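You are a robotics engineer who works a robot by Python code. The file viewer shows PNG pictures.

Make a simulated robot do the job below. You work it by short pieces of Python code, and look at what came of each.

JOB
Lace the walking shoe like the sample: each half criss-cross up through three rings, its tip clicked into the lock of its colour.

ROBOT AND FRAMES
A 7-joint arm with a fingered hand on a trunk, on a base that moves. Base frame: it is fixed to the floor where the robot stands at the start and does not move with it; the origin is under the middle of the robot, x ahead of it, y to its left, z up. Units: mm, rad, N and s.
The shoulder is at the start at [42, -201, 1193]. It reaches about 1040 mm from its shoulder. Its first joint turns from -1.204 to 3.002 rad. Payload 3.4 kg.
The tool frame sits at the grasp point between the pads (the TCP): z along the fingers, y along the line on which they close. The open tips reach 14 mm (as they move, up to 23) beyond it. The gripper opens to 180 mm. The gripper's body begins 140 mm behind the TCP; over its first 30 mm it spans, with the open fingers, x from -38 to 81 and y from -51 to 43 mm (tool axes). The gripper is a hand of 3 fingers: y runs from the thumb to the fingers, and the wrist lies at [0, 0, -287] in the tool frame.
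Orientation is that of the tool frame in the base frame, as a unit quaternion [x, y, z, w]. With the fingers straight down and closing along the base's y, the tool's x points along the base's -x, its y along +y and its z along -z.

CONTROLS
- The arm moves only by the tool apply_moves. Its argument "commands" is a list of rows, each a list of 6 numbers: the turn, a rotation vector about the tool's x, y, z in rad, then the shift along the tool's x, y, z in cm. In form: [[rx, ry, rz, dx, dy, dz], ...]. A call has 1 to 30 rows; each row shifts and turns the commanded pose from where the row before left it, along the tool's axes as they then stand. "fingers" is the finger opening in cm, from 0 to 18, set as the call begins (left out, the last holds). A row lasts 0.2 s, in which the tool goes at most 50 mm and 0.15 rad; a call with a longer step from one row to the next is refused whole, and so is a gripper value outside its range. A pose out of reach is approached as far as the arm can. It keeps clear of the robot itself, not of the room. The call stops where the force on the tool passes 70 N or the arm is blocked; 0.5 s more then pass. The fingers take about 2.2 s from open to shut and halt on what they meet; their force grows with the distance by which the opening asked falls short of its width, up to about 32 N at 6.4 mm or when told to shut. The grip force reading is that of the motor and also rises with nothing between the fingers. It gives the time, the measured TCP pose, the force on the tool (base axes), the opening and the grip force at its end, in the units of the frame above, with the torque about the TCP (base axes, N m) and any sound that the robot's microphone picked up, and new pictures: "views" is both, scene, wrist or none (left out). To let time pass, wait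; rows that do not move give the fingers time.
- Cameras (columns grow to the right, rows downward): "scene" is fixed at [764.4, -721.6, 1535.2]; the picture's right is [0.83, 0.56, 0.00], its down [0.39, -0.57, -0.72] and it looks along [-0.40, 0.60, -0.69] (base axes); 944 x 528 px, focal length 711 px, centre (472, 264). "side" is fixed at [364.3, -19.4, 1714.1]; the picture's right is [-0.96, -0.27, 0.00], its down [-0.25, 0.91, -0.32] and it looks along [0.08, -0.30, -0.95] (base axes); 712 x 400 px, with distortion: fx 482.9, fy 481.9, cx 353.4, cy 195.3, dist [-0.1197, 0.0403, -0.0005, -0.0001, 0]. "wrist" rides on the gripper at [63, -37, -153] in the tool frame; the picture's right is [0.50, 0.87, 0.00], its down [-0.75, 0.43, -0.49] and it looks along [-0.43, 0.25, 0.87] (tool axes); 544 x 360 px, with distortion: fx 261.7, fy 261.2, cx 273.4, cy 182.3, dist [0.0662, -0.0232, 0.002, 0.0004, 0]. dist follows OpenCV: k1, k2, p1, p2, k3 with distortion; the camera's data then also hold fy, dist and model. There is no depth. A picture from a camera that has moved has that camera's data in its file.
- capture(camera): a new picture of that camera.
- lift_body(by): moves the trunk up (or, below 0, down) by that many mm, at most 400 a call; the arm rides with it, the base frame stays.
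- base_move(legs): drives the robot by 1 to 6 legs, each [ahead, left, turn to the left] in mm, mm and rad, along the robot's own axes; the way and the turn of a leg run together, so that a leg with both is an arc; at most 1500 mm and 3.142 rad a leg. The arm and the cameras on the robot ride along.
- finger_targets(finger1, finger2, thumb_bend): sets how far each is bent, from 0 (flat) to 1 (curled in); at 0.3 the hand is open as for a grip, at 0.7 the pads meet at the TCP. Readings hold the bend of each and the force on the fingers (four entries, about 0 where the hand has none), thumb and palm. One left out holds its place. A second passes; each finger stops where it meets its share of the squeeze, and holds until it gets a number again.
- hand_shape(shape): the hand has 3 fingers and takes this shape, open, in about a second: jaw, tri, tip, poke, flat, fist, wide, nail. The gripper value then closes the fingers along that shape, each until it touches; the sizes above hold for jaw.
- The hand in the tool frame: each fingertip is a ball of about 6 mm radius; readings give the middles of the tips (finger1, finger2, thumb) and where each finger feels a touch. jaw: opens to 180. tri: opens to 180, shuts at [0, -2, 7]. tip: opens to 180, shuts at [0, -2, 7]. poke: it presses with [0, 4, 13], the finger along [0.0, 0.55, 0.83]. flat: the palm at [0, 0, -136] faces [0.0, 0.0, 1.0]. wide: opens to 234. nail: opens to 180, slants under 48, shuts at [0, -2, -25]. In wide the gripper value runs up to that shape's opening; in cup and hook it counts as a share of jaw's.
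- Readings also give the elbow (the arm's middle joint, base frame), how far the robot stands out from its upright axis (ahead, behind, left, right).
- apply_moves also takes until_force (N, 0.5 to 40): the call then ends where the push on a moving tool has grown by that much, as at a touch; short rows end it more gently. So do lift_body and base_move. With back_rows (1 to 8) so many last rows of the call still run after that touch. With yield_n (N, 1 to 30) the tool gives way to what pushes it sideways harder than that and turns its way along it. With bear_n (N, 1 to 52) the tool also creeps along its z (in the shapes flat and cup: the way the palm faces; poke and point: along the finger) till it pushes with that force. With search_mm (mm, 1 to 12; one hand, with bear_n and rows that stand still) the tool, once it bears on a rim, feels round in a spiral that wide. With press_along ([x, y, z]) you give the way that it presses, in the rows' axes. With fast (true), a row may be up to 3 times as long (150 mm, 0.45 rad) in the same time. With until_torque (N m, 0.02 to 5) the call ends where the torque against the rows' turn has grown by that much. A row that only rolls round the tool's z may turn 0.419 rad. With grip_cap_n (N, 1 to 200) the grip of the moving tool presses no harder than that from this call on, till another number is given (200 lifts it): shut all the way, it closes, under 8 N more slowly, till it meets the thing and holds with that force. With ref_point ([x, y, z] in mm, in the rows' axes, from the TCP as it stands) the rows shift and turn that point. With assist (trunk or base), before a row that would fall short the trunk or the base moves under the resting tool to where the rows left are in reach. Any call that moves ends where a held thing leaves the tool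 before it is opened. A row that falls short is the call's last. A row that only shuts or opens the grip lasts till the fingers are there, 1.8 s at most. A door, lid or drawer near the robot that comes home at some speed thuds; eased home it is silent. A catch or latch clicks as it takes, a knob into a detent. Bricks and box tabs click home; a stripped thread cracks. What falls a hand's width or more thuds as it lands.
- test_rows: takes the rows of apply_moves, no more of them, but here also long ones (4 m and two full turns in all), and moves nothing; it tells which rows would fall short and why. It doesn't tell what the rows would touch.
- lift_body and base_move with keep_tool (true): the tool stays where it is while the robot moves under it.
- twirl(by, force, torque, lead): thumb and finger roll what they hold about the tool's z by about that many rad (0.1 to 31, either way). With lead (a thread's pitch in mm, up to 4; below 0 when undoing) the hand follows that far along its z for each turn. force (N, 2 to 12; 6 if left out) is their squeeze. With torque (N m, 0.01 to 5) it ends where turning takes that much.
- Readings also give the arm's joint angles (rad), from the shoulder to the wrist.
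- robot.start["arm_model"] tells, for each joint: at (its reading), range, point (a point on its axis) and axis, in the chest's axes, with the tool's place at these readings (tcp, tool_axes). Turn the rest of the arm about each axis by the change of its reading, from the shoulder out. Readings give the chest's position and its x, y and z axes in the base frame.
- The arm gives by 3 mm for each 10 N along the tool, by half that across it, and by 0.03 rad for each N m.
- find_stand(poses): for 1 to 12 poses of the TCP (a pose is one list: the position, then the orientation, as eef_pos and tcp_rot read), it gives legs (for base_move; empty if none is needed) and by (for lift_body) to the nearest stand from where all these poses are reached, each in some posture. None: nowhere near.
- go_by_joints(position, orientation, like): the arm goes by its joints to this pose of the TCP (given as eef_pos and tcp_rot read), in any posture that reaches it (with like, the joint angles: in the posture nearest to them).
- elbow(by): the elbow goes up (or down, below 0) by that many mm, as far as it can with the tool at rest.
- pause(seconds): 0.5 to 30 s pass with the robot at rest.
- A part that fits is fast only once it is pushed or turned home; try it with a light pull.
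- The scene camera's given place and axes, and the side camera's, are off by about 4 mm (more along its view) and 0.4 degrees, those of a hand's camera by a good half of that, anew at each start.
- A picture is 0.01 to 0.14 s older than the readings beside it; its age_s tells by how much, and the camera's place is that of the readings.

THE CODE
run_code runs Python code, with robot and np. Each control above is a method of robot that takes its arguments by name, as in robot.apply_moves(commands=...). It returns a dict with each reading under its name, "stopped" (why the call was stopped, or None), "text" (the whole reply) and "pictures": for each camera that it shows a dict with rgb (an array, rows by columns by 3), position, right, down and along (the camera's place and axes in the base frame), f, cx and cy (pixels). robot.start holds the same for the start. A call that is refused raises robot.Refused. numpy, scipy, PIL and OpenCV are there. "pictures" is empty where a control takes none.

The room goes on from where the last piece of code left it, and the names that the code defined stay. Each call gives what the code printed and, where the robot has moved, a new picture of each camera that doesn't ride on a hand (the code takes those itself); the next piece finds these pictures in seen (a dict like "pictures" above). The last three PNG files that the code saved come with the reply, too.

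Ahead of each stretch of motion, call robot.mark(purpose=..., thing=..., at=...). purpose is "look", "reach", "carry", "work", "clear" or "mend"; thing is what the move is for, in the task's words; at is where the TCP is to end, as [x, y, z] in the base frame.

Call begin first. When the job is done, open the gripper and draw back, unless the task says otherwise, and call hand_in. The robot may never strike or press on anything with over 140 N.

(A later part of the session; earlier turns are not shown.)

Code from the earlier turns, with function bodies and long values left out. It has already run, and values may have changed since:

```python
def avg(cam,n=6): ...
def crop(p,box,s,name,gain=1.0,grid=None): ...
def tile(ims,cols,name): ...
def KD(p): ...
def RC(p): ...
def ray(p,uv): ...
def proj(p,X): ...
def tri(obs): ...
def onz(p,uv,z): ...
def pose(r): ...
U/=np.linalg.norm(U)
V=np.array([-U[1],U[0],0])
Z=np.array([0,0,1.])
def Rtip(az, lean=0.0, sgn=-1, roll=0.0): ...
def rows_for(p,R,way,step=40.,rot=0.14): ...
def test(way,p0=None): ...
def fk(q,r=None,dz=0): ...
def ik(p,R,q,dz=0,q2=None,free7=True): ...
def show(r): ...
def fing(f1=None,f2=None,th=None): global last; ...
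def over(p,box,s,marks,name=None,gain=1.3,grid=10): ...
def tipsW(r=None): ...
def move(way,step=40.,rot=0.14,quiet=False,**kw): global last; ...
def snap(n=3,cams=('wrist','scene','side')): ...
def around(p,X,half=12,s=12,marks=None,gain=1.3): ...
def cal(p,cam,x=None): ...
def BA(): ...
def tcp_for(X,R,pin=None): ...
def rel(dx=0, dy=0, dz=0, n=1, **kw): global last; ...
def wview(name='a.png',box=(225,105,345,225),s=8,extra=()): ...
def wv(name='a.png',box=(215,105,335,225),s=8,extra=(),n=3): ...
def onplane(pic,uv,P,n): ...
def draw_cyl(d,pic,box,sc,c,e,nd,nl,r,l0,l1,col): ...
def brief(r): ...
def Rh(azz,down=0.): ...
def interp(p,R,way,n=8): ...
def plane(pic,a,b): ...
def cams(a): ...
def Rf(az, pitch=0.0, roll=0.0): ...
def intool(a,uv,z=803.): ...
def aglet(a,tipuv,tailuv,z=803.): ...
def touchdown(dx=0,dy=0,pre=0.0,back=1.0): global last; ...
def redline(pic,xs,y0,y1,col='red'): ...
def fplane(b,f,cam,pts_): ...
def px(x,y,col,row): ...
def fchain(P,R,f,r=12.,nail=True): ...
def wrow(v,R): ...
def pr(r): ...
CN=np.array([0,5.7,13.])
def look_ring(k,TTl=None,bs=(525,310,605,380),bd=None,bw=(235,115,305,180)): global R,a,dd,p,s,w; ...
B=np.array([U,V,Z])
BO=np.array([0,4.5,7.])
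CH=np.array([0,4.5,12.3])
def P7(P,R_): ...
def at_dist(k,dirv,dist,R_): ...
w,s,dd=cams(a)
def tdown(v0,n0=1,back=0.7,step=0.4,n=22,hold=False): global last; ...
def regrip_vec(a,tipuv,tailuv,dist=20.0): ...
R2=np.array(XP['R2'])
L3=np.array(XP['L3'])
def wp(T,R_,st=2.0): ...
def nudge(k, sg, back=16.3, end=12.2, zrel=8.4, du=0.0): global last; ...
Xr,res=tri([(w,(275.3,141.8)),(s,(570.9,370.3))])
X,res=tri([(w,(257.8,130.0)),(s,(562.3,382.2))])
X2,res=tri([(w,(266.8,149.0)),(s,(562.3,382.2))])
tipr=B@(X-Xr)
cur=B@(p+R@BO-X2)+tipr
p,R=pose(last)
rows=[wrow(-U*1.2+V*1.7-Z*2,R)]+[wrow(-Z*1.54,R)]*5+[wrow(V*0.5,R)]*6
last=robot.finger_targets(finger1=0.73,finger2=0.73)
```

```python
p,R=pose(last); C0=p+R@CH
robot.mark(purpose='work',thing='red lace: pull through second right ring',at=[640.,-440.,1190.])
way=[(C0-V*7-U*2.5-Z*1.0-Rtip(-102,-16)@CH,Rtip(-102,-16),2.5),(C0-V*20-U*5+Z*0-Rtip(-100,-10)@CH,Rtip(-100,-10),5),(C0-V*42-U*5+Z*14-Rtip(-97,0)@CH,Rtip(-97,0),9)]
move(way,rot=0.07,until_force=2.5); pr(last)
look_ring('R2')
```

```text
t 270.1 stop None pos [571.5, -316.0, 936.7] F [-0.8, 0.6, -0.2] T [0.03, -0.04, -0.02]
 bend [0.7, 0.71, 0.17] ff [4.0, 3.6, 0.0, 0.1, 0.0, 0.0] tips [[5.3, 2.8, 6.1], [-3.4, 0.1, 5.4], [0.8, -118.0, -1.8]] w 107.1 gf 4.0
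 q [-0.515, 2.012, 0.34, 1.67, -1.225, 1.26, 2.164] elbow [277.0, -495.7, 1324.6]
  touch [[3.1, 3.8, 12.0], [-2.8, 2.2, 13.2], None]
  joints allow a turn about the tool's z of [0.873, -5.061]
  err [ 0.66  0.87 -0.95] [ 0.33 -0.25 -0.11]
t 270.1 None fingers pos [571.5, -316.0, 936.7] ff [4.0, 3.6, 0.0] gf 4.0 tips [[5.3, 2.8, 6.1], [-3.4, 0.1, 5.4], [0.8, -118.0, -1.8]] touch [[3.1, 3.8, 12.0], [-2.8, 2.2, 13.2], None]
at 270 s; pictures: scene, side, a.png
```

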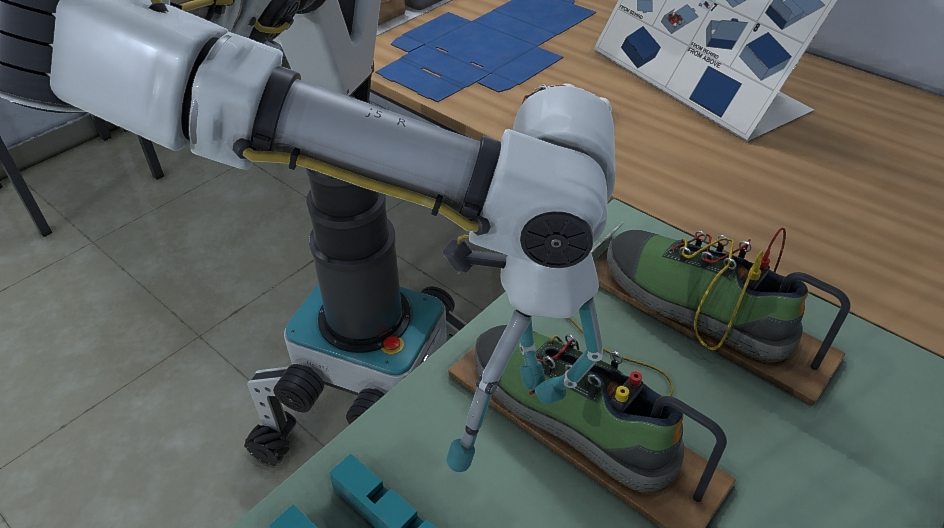

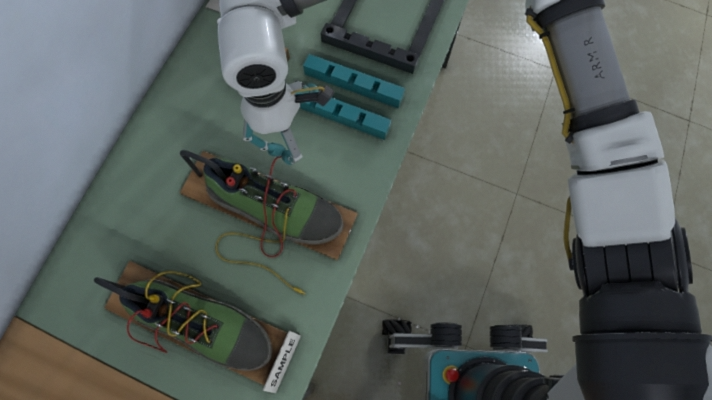

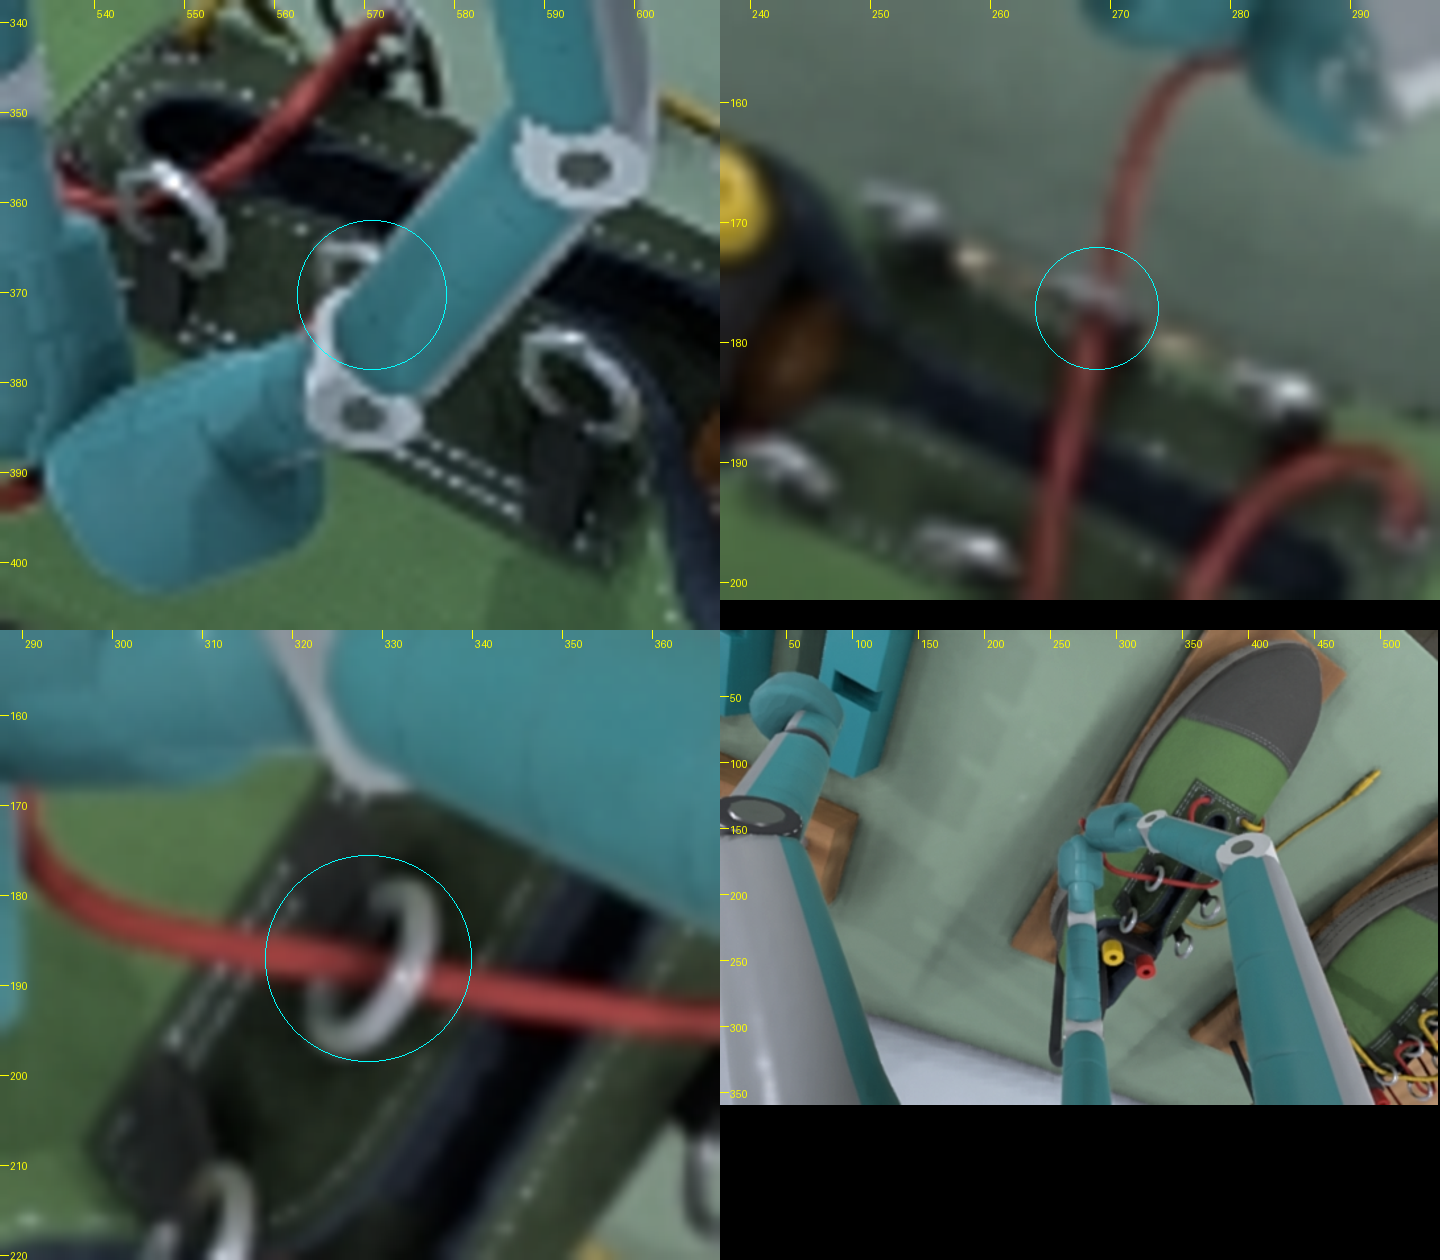

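```python
Ru=Rtip(-88,25)
D2=[0.2,-0.48,0.85]
Pu=at_dist('R2',D2,255,Ru); print(Pu)
way=[(at_dist('R2',[0.05,-0.7,0.7],110,Rtip(-95,10)),Rtip(-95,10),22),(Pu,Ru,25)]
test(way)
move(way); pr(last)
a=snap(4); w,s,dd=cams(a)
tile([crop(s,(510,300,630,420),6,None,1.3,10),crop(dd,(225,160,315,260),7.2,None,1.3,10)],2,'a.png')
```

```text
[ 635.58 -385.62 1145.47]
every row is in reach
fingertips at the last pose, as now bent (base frame): [[630.0, -385.0, 1140.0], [639.0, -387.0, 1142.0], [639.0, -490.0, 1199.0]]
t 272.8 stop None pos [635.3, -384.2, 1146.9] F [-0.1, 0.1, 0.8] T [0.0, 0.03, -0.01]
 bend [0.7, 0.71, 0.17] ff [3.8, 3.6, 0.0, 0.1, 0.0, 0.0] tips [[5.0, 4.2, 5.6], [-3.4, 0.1, 5.4], [0.8, -118.0, -1.8]] w 107.2 gf 3.7
 q [-0.438, 2.393, 0.38, 1.307, -1.251, 1.641, 1.845] elbow [301.1, -397.8, 1436.7]
  touch [[3.4, 4.2, 11.9], [-2.7, 2.2, 13.3], None]
  joints allow a turn about the tool's z of [1.222, -4.712]
  err [-0.28  1.42  1.43] [-0.19  0.37 -0.32]
t 272.8 None fingers pos [635.3, -384.2, 1146.9] ff [3.8, 3.6, 0.0] gf 3.7 tips [[5.0, 4.2, 5.6], [-3.4, 0.1, 5.4], [0.8, -118.0, -1.8]] touch [[3.4, 4.2, 11.9], [-2.7, 2.2, 13.3], None]
at 273 s; pictures: scene, side, a.png
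```

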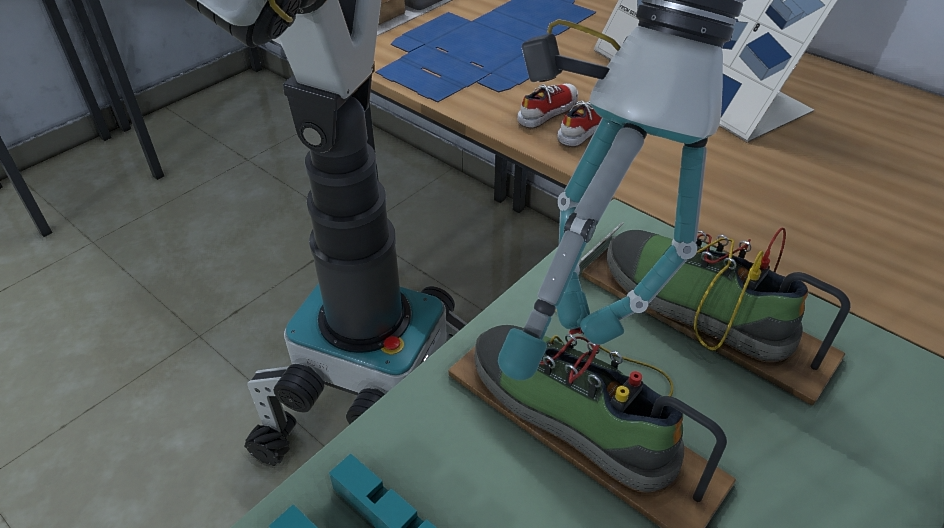

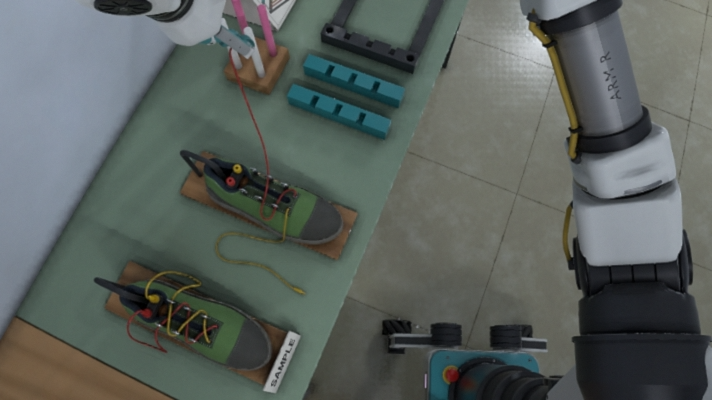

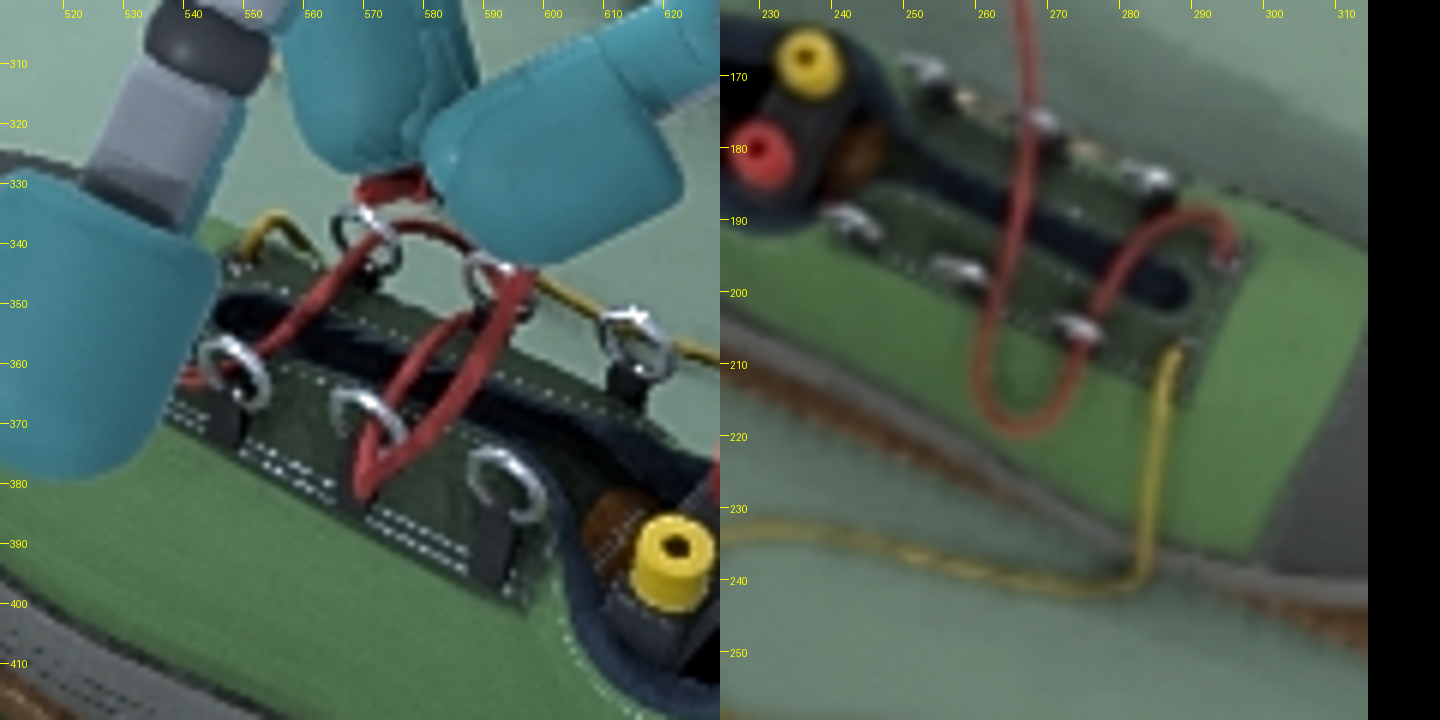

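```python
p,R=pose(last); dirv=(p+R@CH-R2); print(np.linalg.norm(dirv)); dirv/=np.linalg.norm(dirv)
last=robot.apply_moves(commands=[wrow(dirv*16,R)]*3); pr(last)
a=snap(4); w,s,dd=cams(a)
tile([crop(s,(510,300,630,420),6,None,1.3,10),crop(dd,(225,160,315,260),7.2,None,1.3,10)],2,'a.png')
```

```text
255.493835586292
t 274.2 None fingers pos [646.9, -407.4, 1187.9] ff [3.9, 3.5, 0.0] gf 3.1 tips [[5.0, 4.2, 5.6], [-3.4, 0.1, 5.4], [0.8, -118.0, -1.8]] touch [[3.1, 3.4, 12.2], [-2.0, 1.7, 13.5], None]
at 274 s; pictures: scene, side, a.png
```

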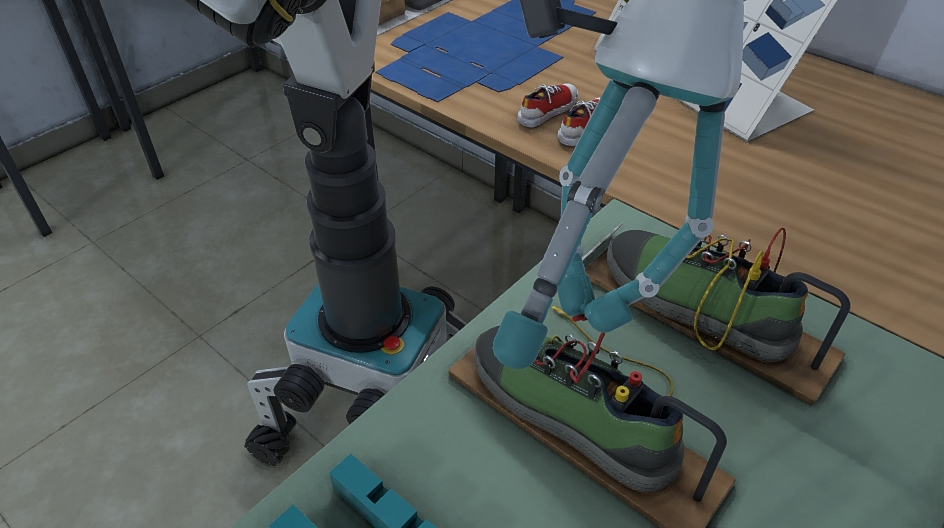

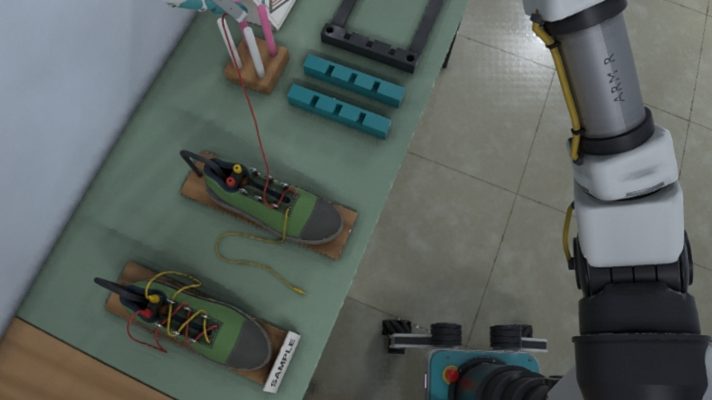

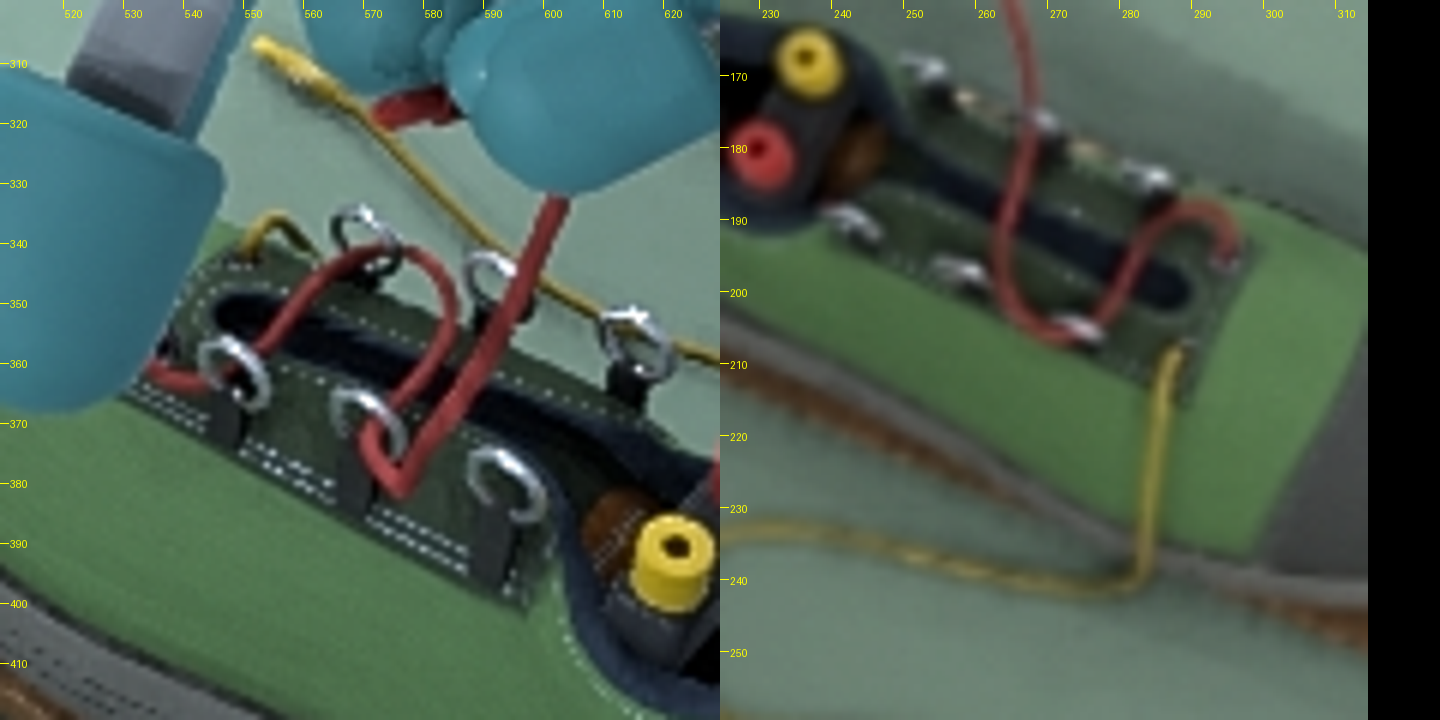

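```python
last=robot.apply_moves(commands=[wrow(dirv*4.7,R)]*6,until_force=0.7); pr(last); print(last['force'])
a=snap(4); w,s,dd=cams(a)
tile([crop(s,(510,300,630,420),6,None,1.3,10),crop(dd,(225,160,315,260),7.2,None,1.3,10)],2,'a.png')
```

```text
t 276.0 None fingers pos [650.7, -420.4, 1211.4] ff [3.9, 3.5, 0.0] gf 4.2 tips [[5.0, 4.2, 5.6], [-3.4, 0.1, 5.4], [0.8, -118.0, -1.8]] touch [[3.5, 3.8, 12.2], [-1.4, 1.6, 13.2], None]
[0.4, -0.5, 0.1]
at 276 s; pictures: scene, side, a.png
```

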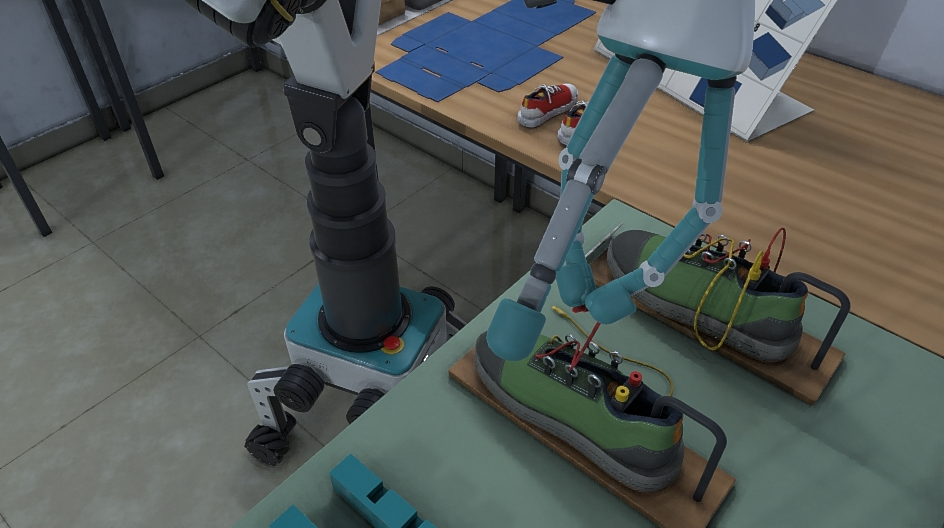

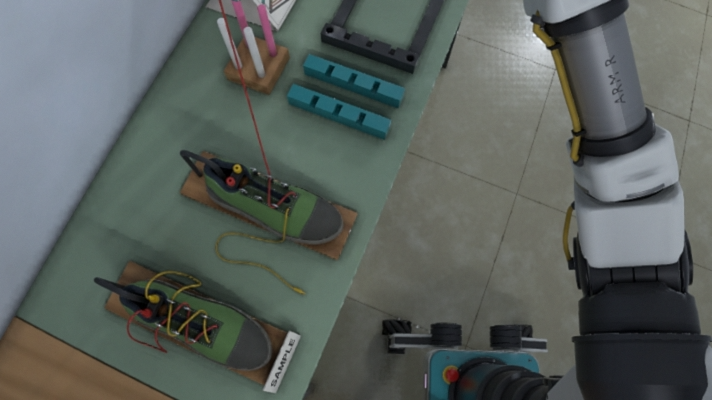

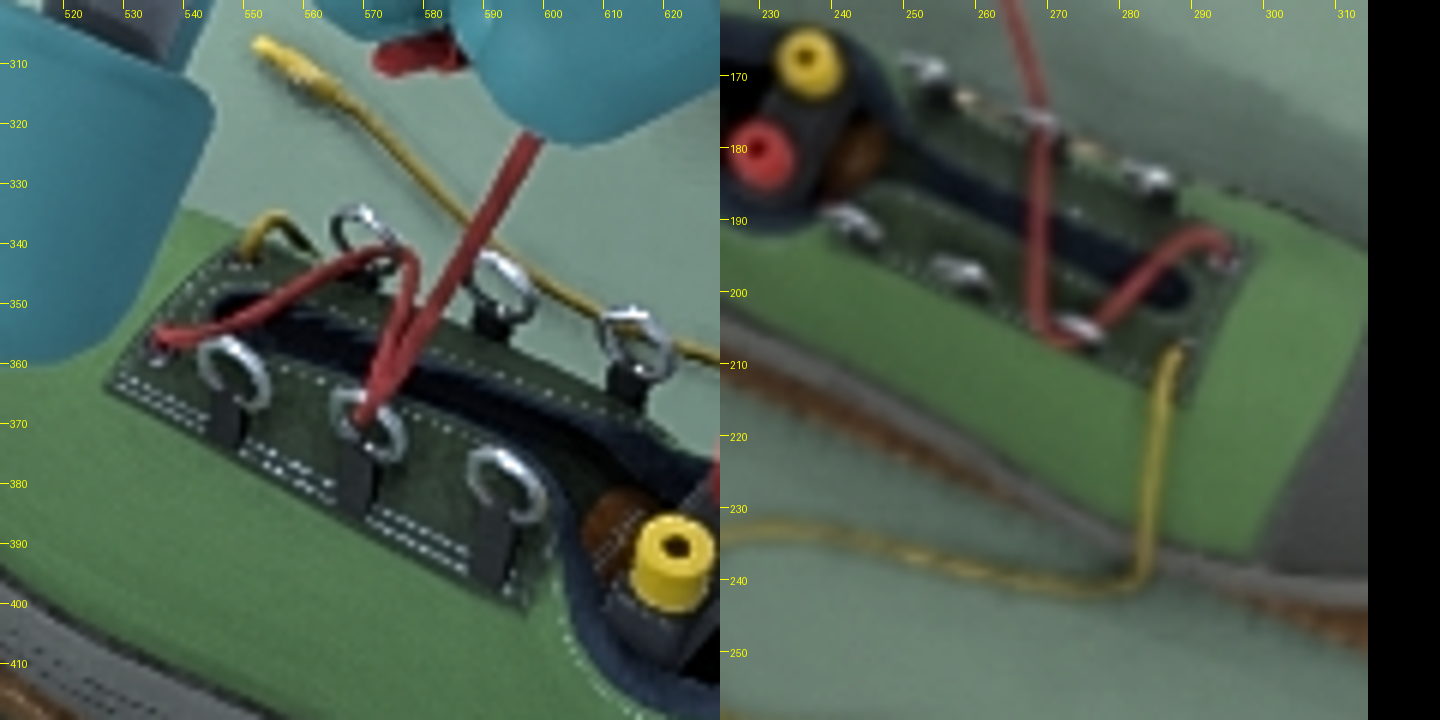

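```python
Rl=Rtip(22,10)
robot.mark(purpose='carry',thing='red lace tip: to the table for a rear grip',at=[715.,-378.,817.])
way=[(np.array([585,-380,1060.]),Rtip(-50,16),38),(np.array([610,-372,925.]),Rtip(-10,10),35),(np.array([712,-378,836.]),Rl,24)]
test(way)
move(way); pr(last)
tdown([0,0,-13.0],n0=3,back=1.6,hold=True,step=0.6,n=16)
a=wv('a.png',box=(220,110,340,220),s=7)
```

```text
every row is in reach
fingertips at the last pose, as now bent (base frame): [[711.0, -383.0, 831.0], [711.0, -373.0, 832.0], [819.0, -334.0, 860.0]]
t 280.3 stop None pos [712.4, -377.2, 836.6] F [0.2, 0.9, 0.7] T [0.0, -0.01, 0.01]
 bend [0.7, 0.71, 0.17] ff [3.6, 3.2, 0.0, 0.0, 0.1, 0.0] tips [[4.4, 4.5, 5.7], [-4.4, -0.6, 6.0], [0.8, -118.0, -1.8]] w 107.2 gf 4.0
 q [-1.033, 2.08, 0.525, 1.189, -1.021, 0.937, -0.311] elbow [341.6, -463.7, 1264.9]
  touch [[2.6, 4.0, 11.6], [-1.9, 1.8, 13.0], None]
  joints allow a turn about the tool's z of [4.014, -2.618]
  err [0.4 0.8 0.6] [0.48 0.17 0.31]
t 280.3 None fingers pos [712.4, -377.2, 836.6] ff [3.6, 3.2, 0.0] gf 4.0 tips [[4.4, 4.5, 5.7], [-4.4, -0.6, 6.0], [0.8, -118.0, -1.8]] touch [[2.6, 4.0, 11.6], [-1.9, 1.8, 13.0], None]
t 284.9 None fingers pos [711.4, -377.0, 817.4] ff [3.9, 3.5, 0.0] gf 4.1 tips [[4.4, 4.5, 5.7], [-4.4, -0.6, 6.0], [0.8, -118.0, -1.8]] touch [[2.8, 2.9, 11.3], [-1.8, 2.2, 13.1], None]
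['a touch in row 18; it went on from row 20']
at 285 s; pictures: scene, side, a.png
```

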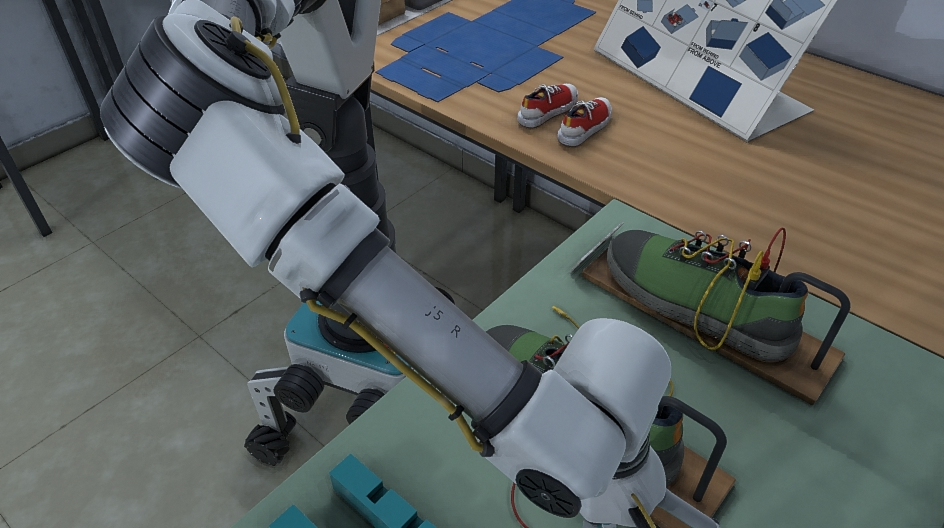

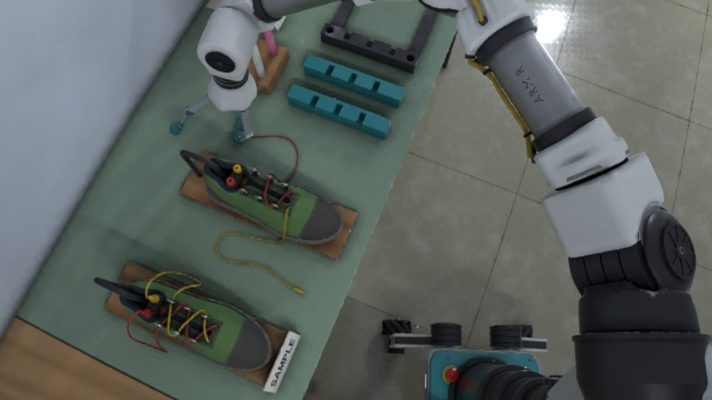

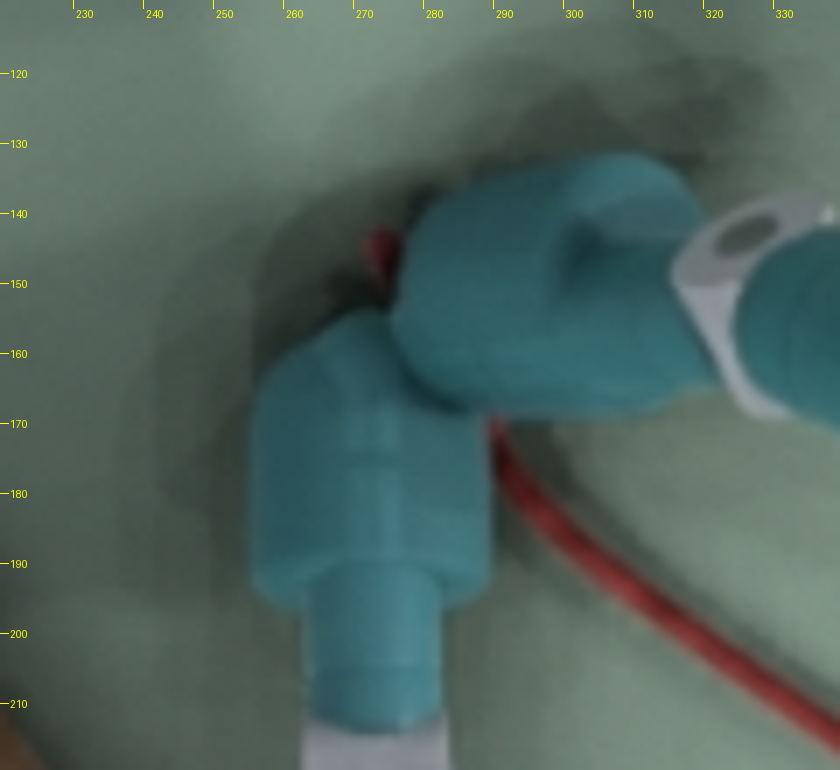

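```python
last=robot.finger_targets(finger1=0.683,finger2=0.683); pr(last)
a=wv('a.png',box=(220,110,340,220),s=7)
crop(a['side'],(200,100,330,230),7,'b.png',1.3,10);
```

```text
t 285.8 None fingers pos [711.5, -376.8, 817.5] ff [0.0, 0.0, 0.0] gf 0.0 tips [[8.7, 5.4, 7.1], [-9.2, 3.8, 6.6], [0.8, -118.0, -1.8]] touch None
at 286 s; pictures: scene, side, a.png, b.png
```

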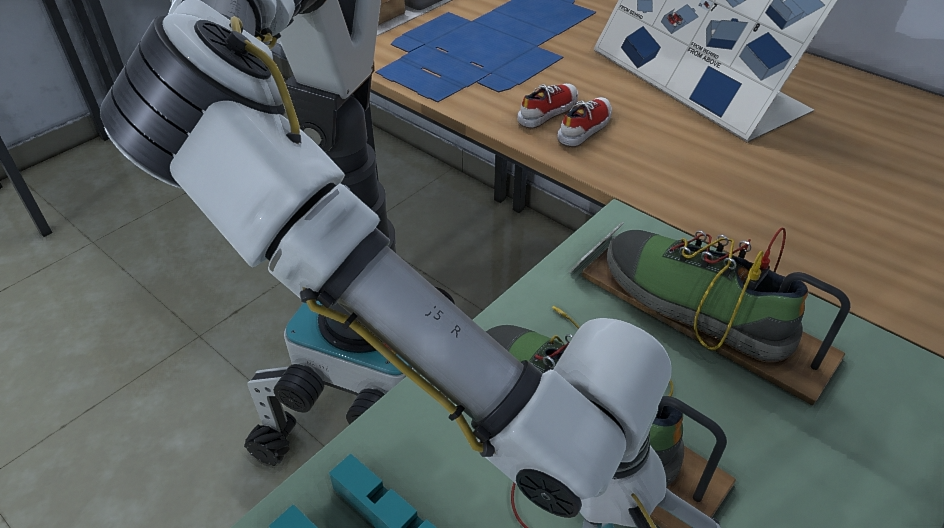

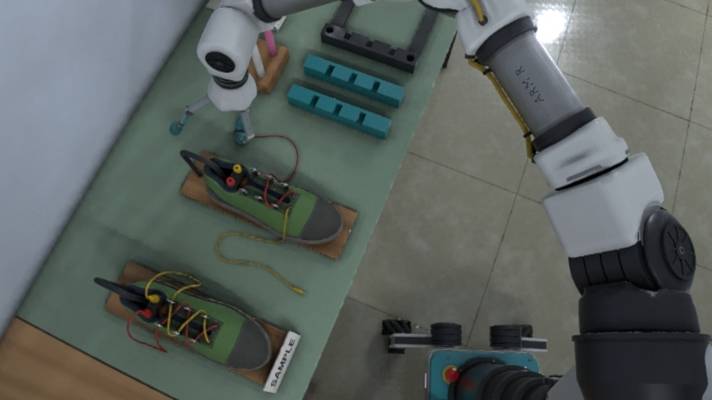

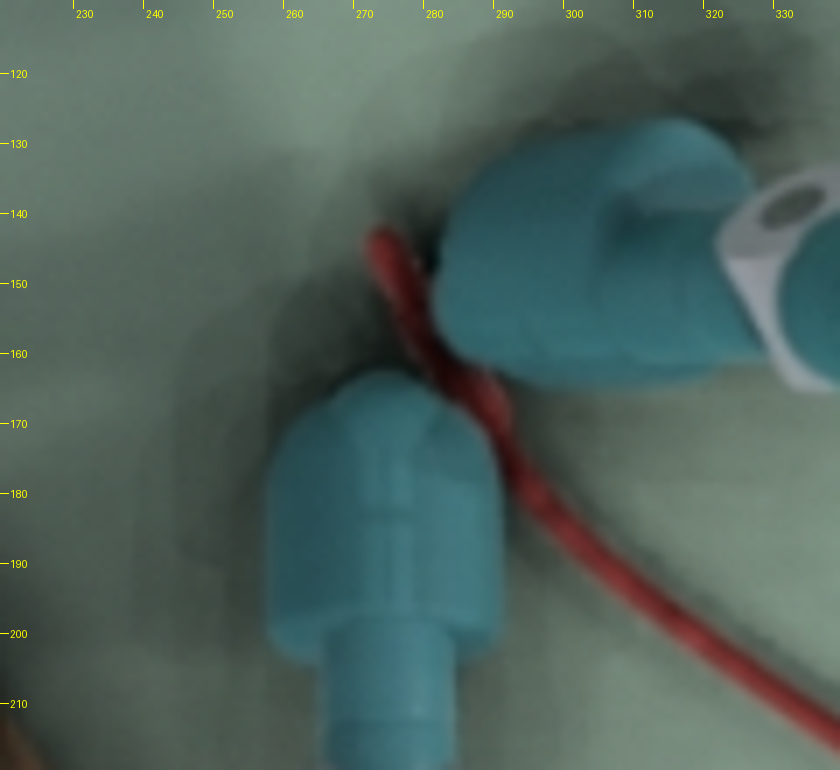

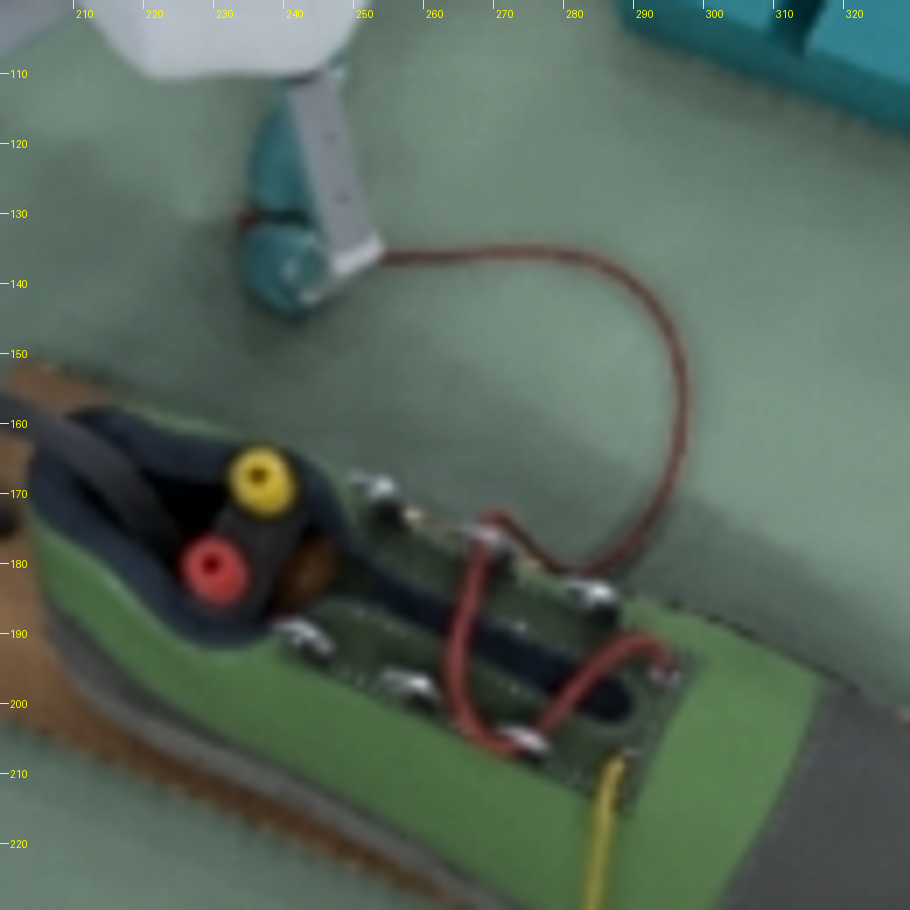

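```python
t,d,az=aglet(a,(273.3,142.5),(291,171))
Rl=Rtip(az,10); p,R=pose(last)
G=t-d*18.3; Pn=G-Rl@CN; Pn[2]=p[2]+0.3
robot.mark(purpose='reach',thing='red lace tip: rear grip',at=[float(x) for x in Pn])
move([(Pn,Rl,2.5)],rot=0.12)
tdown([0,0,-0.4],back=0.5)
a=wv('a.png',box=(220,110,340,220),s=7)
```

```text
tip [ 720.69 -381.04  803.  ] tail [ 696.77 -378.81  803.  ] len 24.0 az 354.7
t 287.4 stop None pos [706.2, -380.5, 818.3] F [-1.2, 0.5, -0.9] T [0.0, -0.07, -0.02]
 bend [0.68, 0.68, 0.17] ff [0.1, 0.0, 0.1, 0.1, 0.0, 0.0] tips [[8.7, 5.4, 7.1], [-8.5, 5.1, 7.3], [0.8, -118.0, -1.8]] w 109.6 gf 0.1
 q [-0.939, 2.189, 0.276, 1.258, -0.955, 0.798, 0.222] elbow [356.0, -443.5, 1293.8]
  joints allow a turn about the tool's z of [3.316, -3.316]
  err [ 0.39 -0.85  0.5 ] [ 0.16  0.41 -0.02]
t 290.6 None fingers pos [704.6, -380.8, 816.7] ff [0.0, 0.0, 0.0] gf 0.0 tips [[9.9, 5.5, 6.7], [-8.5, 5.1, 7.3], [0.8, -118.0, -1.8]] touch None
['a touch in row 11; it went on from row 24']
at 291 s; pictures: scene, side, a.png
```

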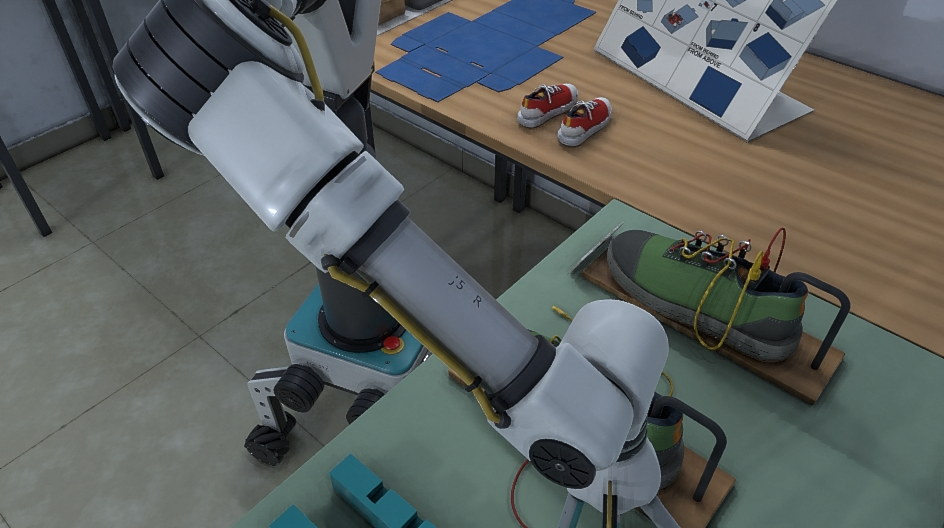

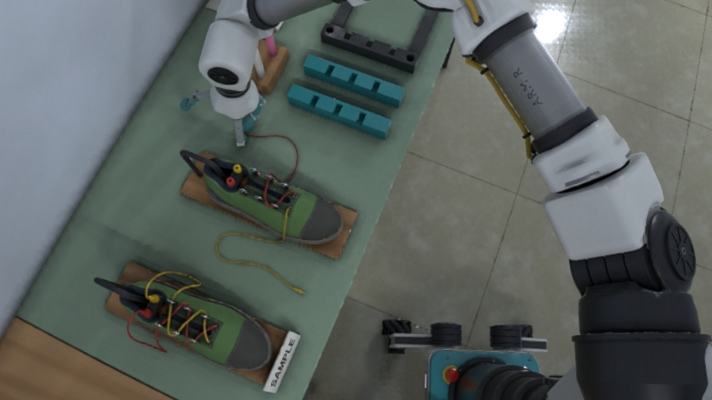

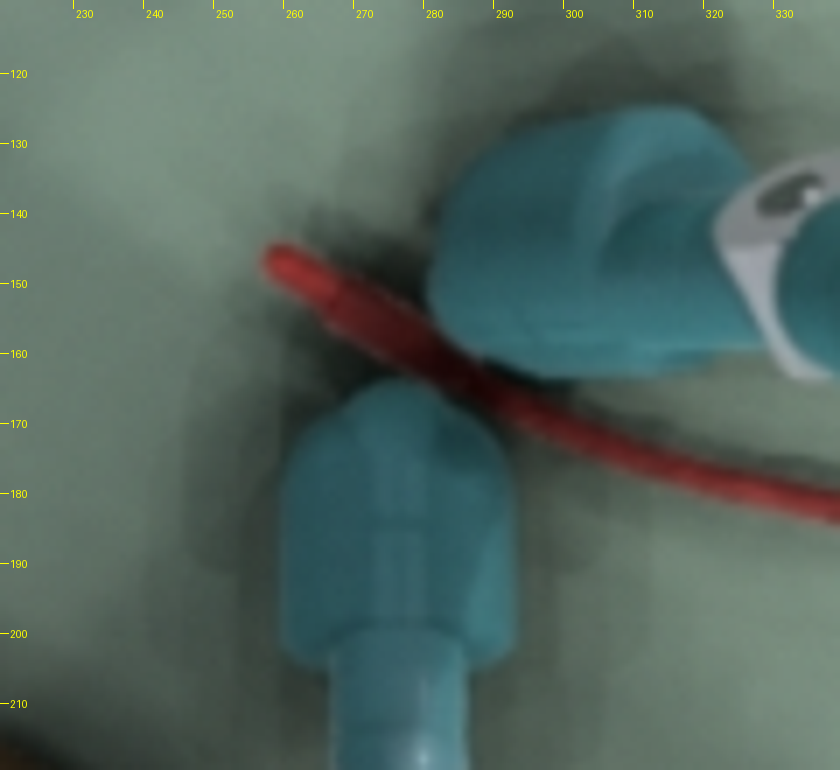

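```python
def pinch2():
    global last
    last=robot.finger_targets(finger1=0.70,finger2=0.70); pr(last)
    last=robot.finger_targets(finger1=0.728,finger2=0.728); pr(last)
    return min(last['finger forces'][:2])>1.5
if pinch2():
    p,R=pose(last)
    robot.mark(purpose='carry',thing='red lace tip to third left ring',at=[float(x) for x in L3-V*19+Z*14])
    last=robot.apply_moves(commands=[wrow([0,0,6],R)]*3); pr(last)
a=wv('a.png',box=(220,110,340,220),s=7)
```

```text
t 291.5 None fingers pos [704.7, -380.7, 816.9] ff [0.2, 0.3, 0.0] gf 0.3 tips [[5.5, 4.0, 7.0], [-6.1, 3.4, 6.5], [0.8, -118.0, -1.8]] touch None
t 292.5 None fingers pos [704.7, -380.7, 816.8] ff [3.7, 3.6, 0.1] gf 3.6 tips [[5.2, 2.1, 5.8], [-4.4, 1.7, 5.9], [0.8, -118.0, -1.8]] touch [[2.9, 4.4, 13.3], [-2.2, 5.2, 12.1], None]
t 293.9 None fingers pos [706.6, -379.5, 835.3] ff [3.2, 3.2, 0.0] gf 3.3 tips [[5.9, 2.2, 6.4], [-4.4, 1.7, 5.9], [0.8, -118.0, -1.8]] touch [[3.2, 5.1, 13.2], [-2.3, 5.0, 12.0], None]
at 294 s; pictures: scene, side, a.png
```

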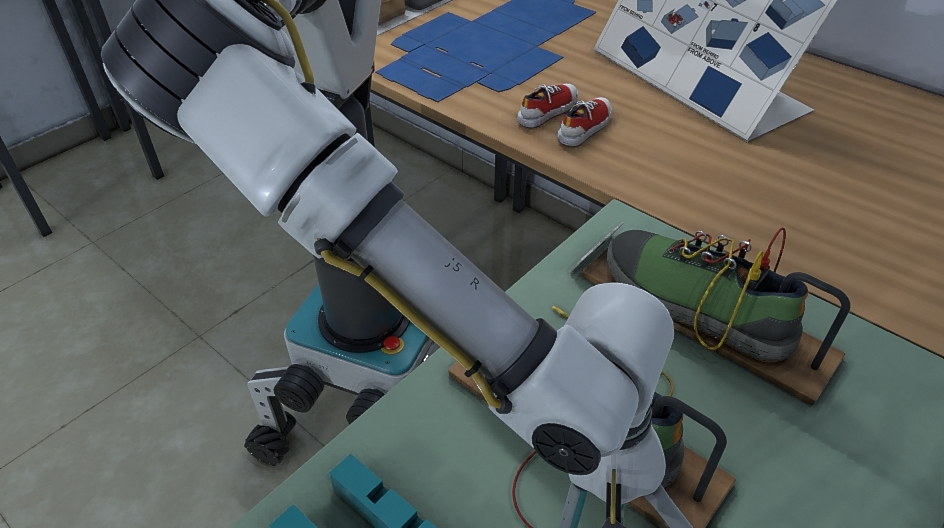

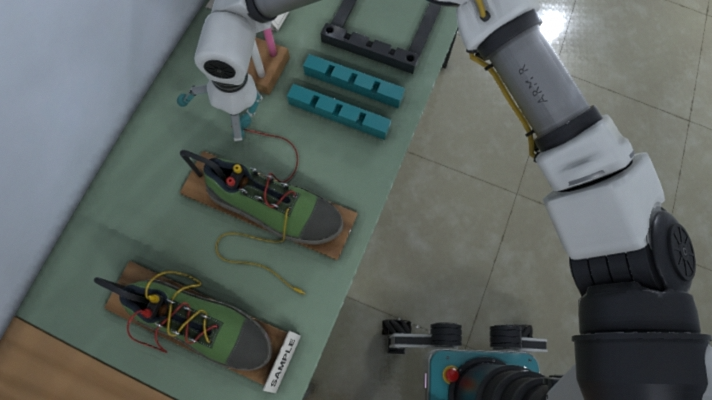

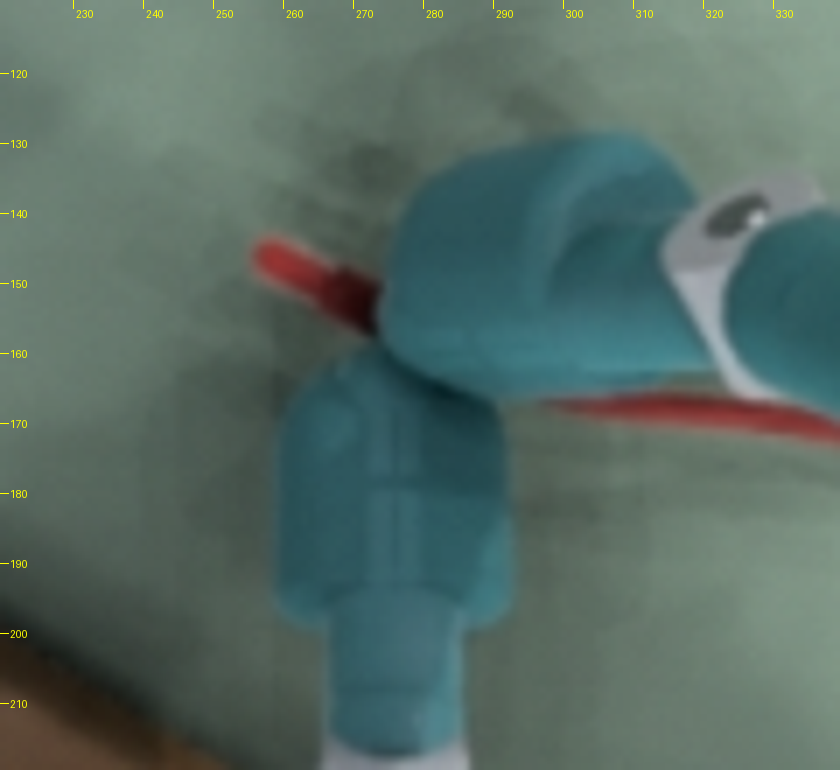

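```python
TT=np.array([-1.0,-14.3,16.0])
Rin=Rtip(83,4)
Pend=L3-V*6-U*12+Z*12-Rin@TT; print(Pend)
way=[(np.array([665,-375,895.]),Rtip(-2,10),28),(np.array([605,-362,960.]),Rtip(14,10),28),(np.array([588,-335,984.]),Rtip(48,10),22),(np.array([596,-292,962.]),Rtip(77,6),16),(Pend,Rin,12)]
test(way)
move(way); pr(last)
look_ring('L3',TT)
```

```text
[ 604.54 -245.98  949.59]
every row is in reach
fingertips at the last pose, as now bent (base frame): [[609.0, -249.0, 942.0], [598.0, -248.0, 942.0], [617.0, -130.0, 959.0]]
t 299.1 stop None pos [602.7, -247.2, 947.9] F [0.6, -1.0, 0.7] T [-0.02, -0.02, -0.02]
 bend [0.7, 0.7, 0.17] ff [3.1, 3.0, 0.0, 0.0, 0.0, 0.0] tips [[5.9, 2.2, 6.4], [-4.4, 1.7, 5.9], [0.8, -118.0, -1.8]] w 105.6 gf 3.2
 q [-0.606, 2.189, 0.351, 1.618, -1.023, 1.122, -0.993] elbow [312.9, -452.7, 1363.4]
  touch [[2.7, 5.0, 13.0], [-1.3, 4.9, 11.4], None]
  joints allow a turn about the tool's z of [4.363, -2.094]
  err [-1.84 -1.22 -1.69] [ 0.22 -0.46 -0.02]
t 299.1 None fingers pos [602.7, -247.2, 947.9] ff [3.1, 3.0, 0.0] gf 3.2 tips [[5.9, 2.2, 6.4], [-4.4, 1.7, 5.9], [0.8, -118.0, -1.8]] touch [[2.7, 5.0, 13.0], [-1.3, 4.9, 11.4], None]
tip-ring (U,V,Z) [-13.56  -7.37  10.38]
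at 299 s; pictures: scene, side, a.png
```

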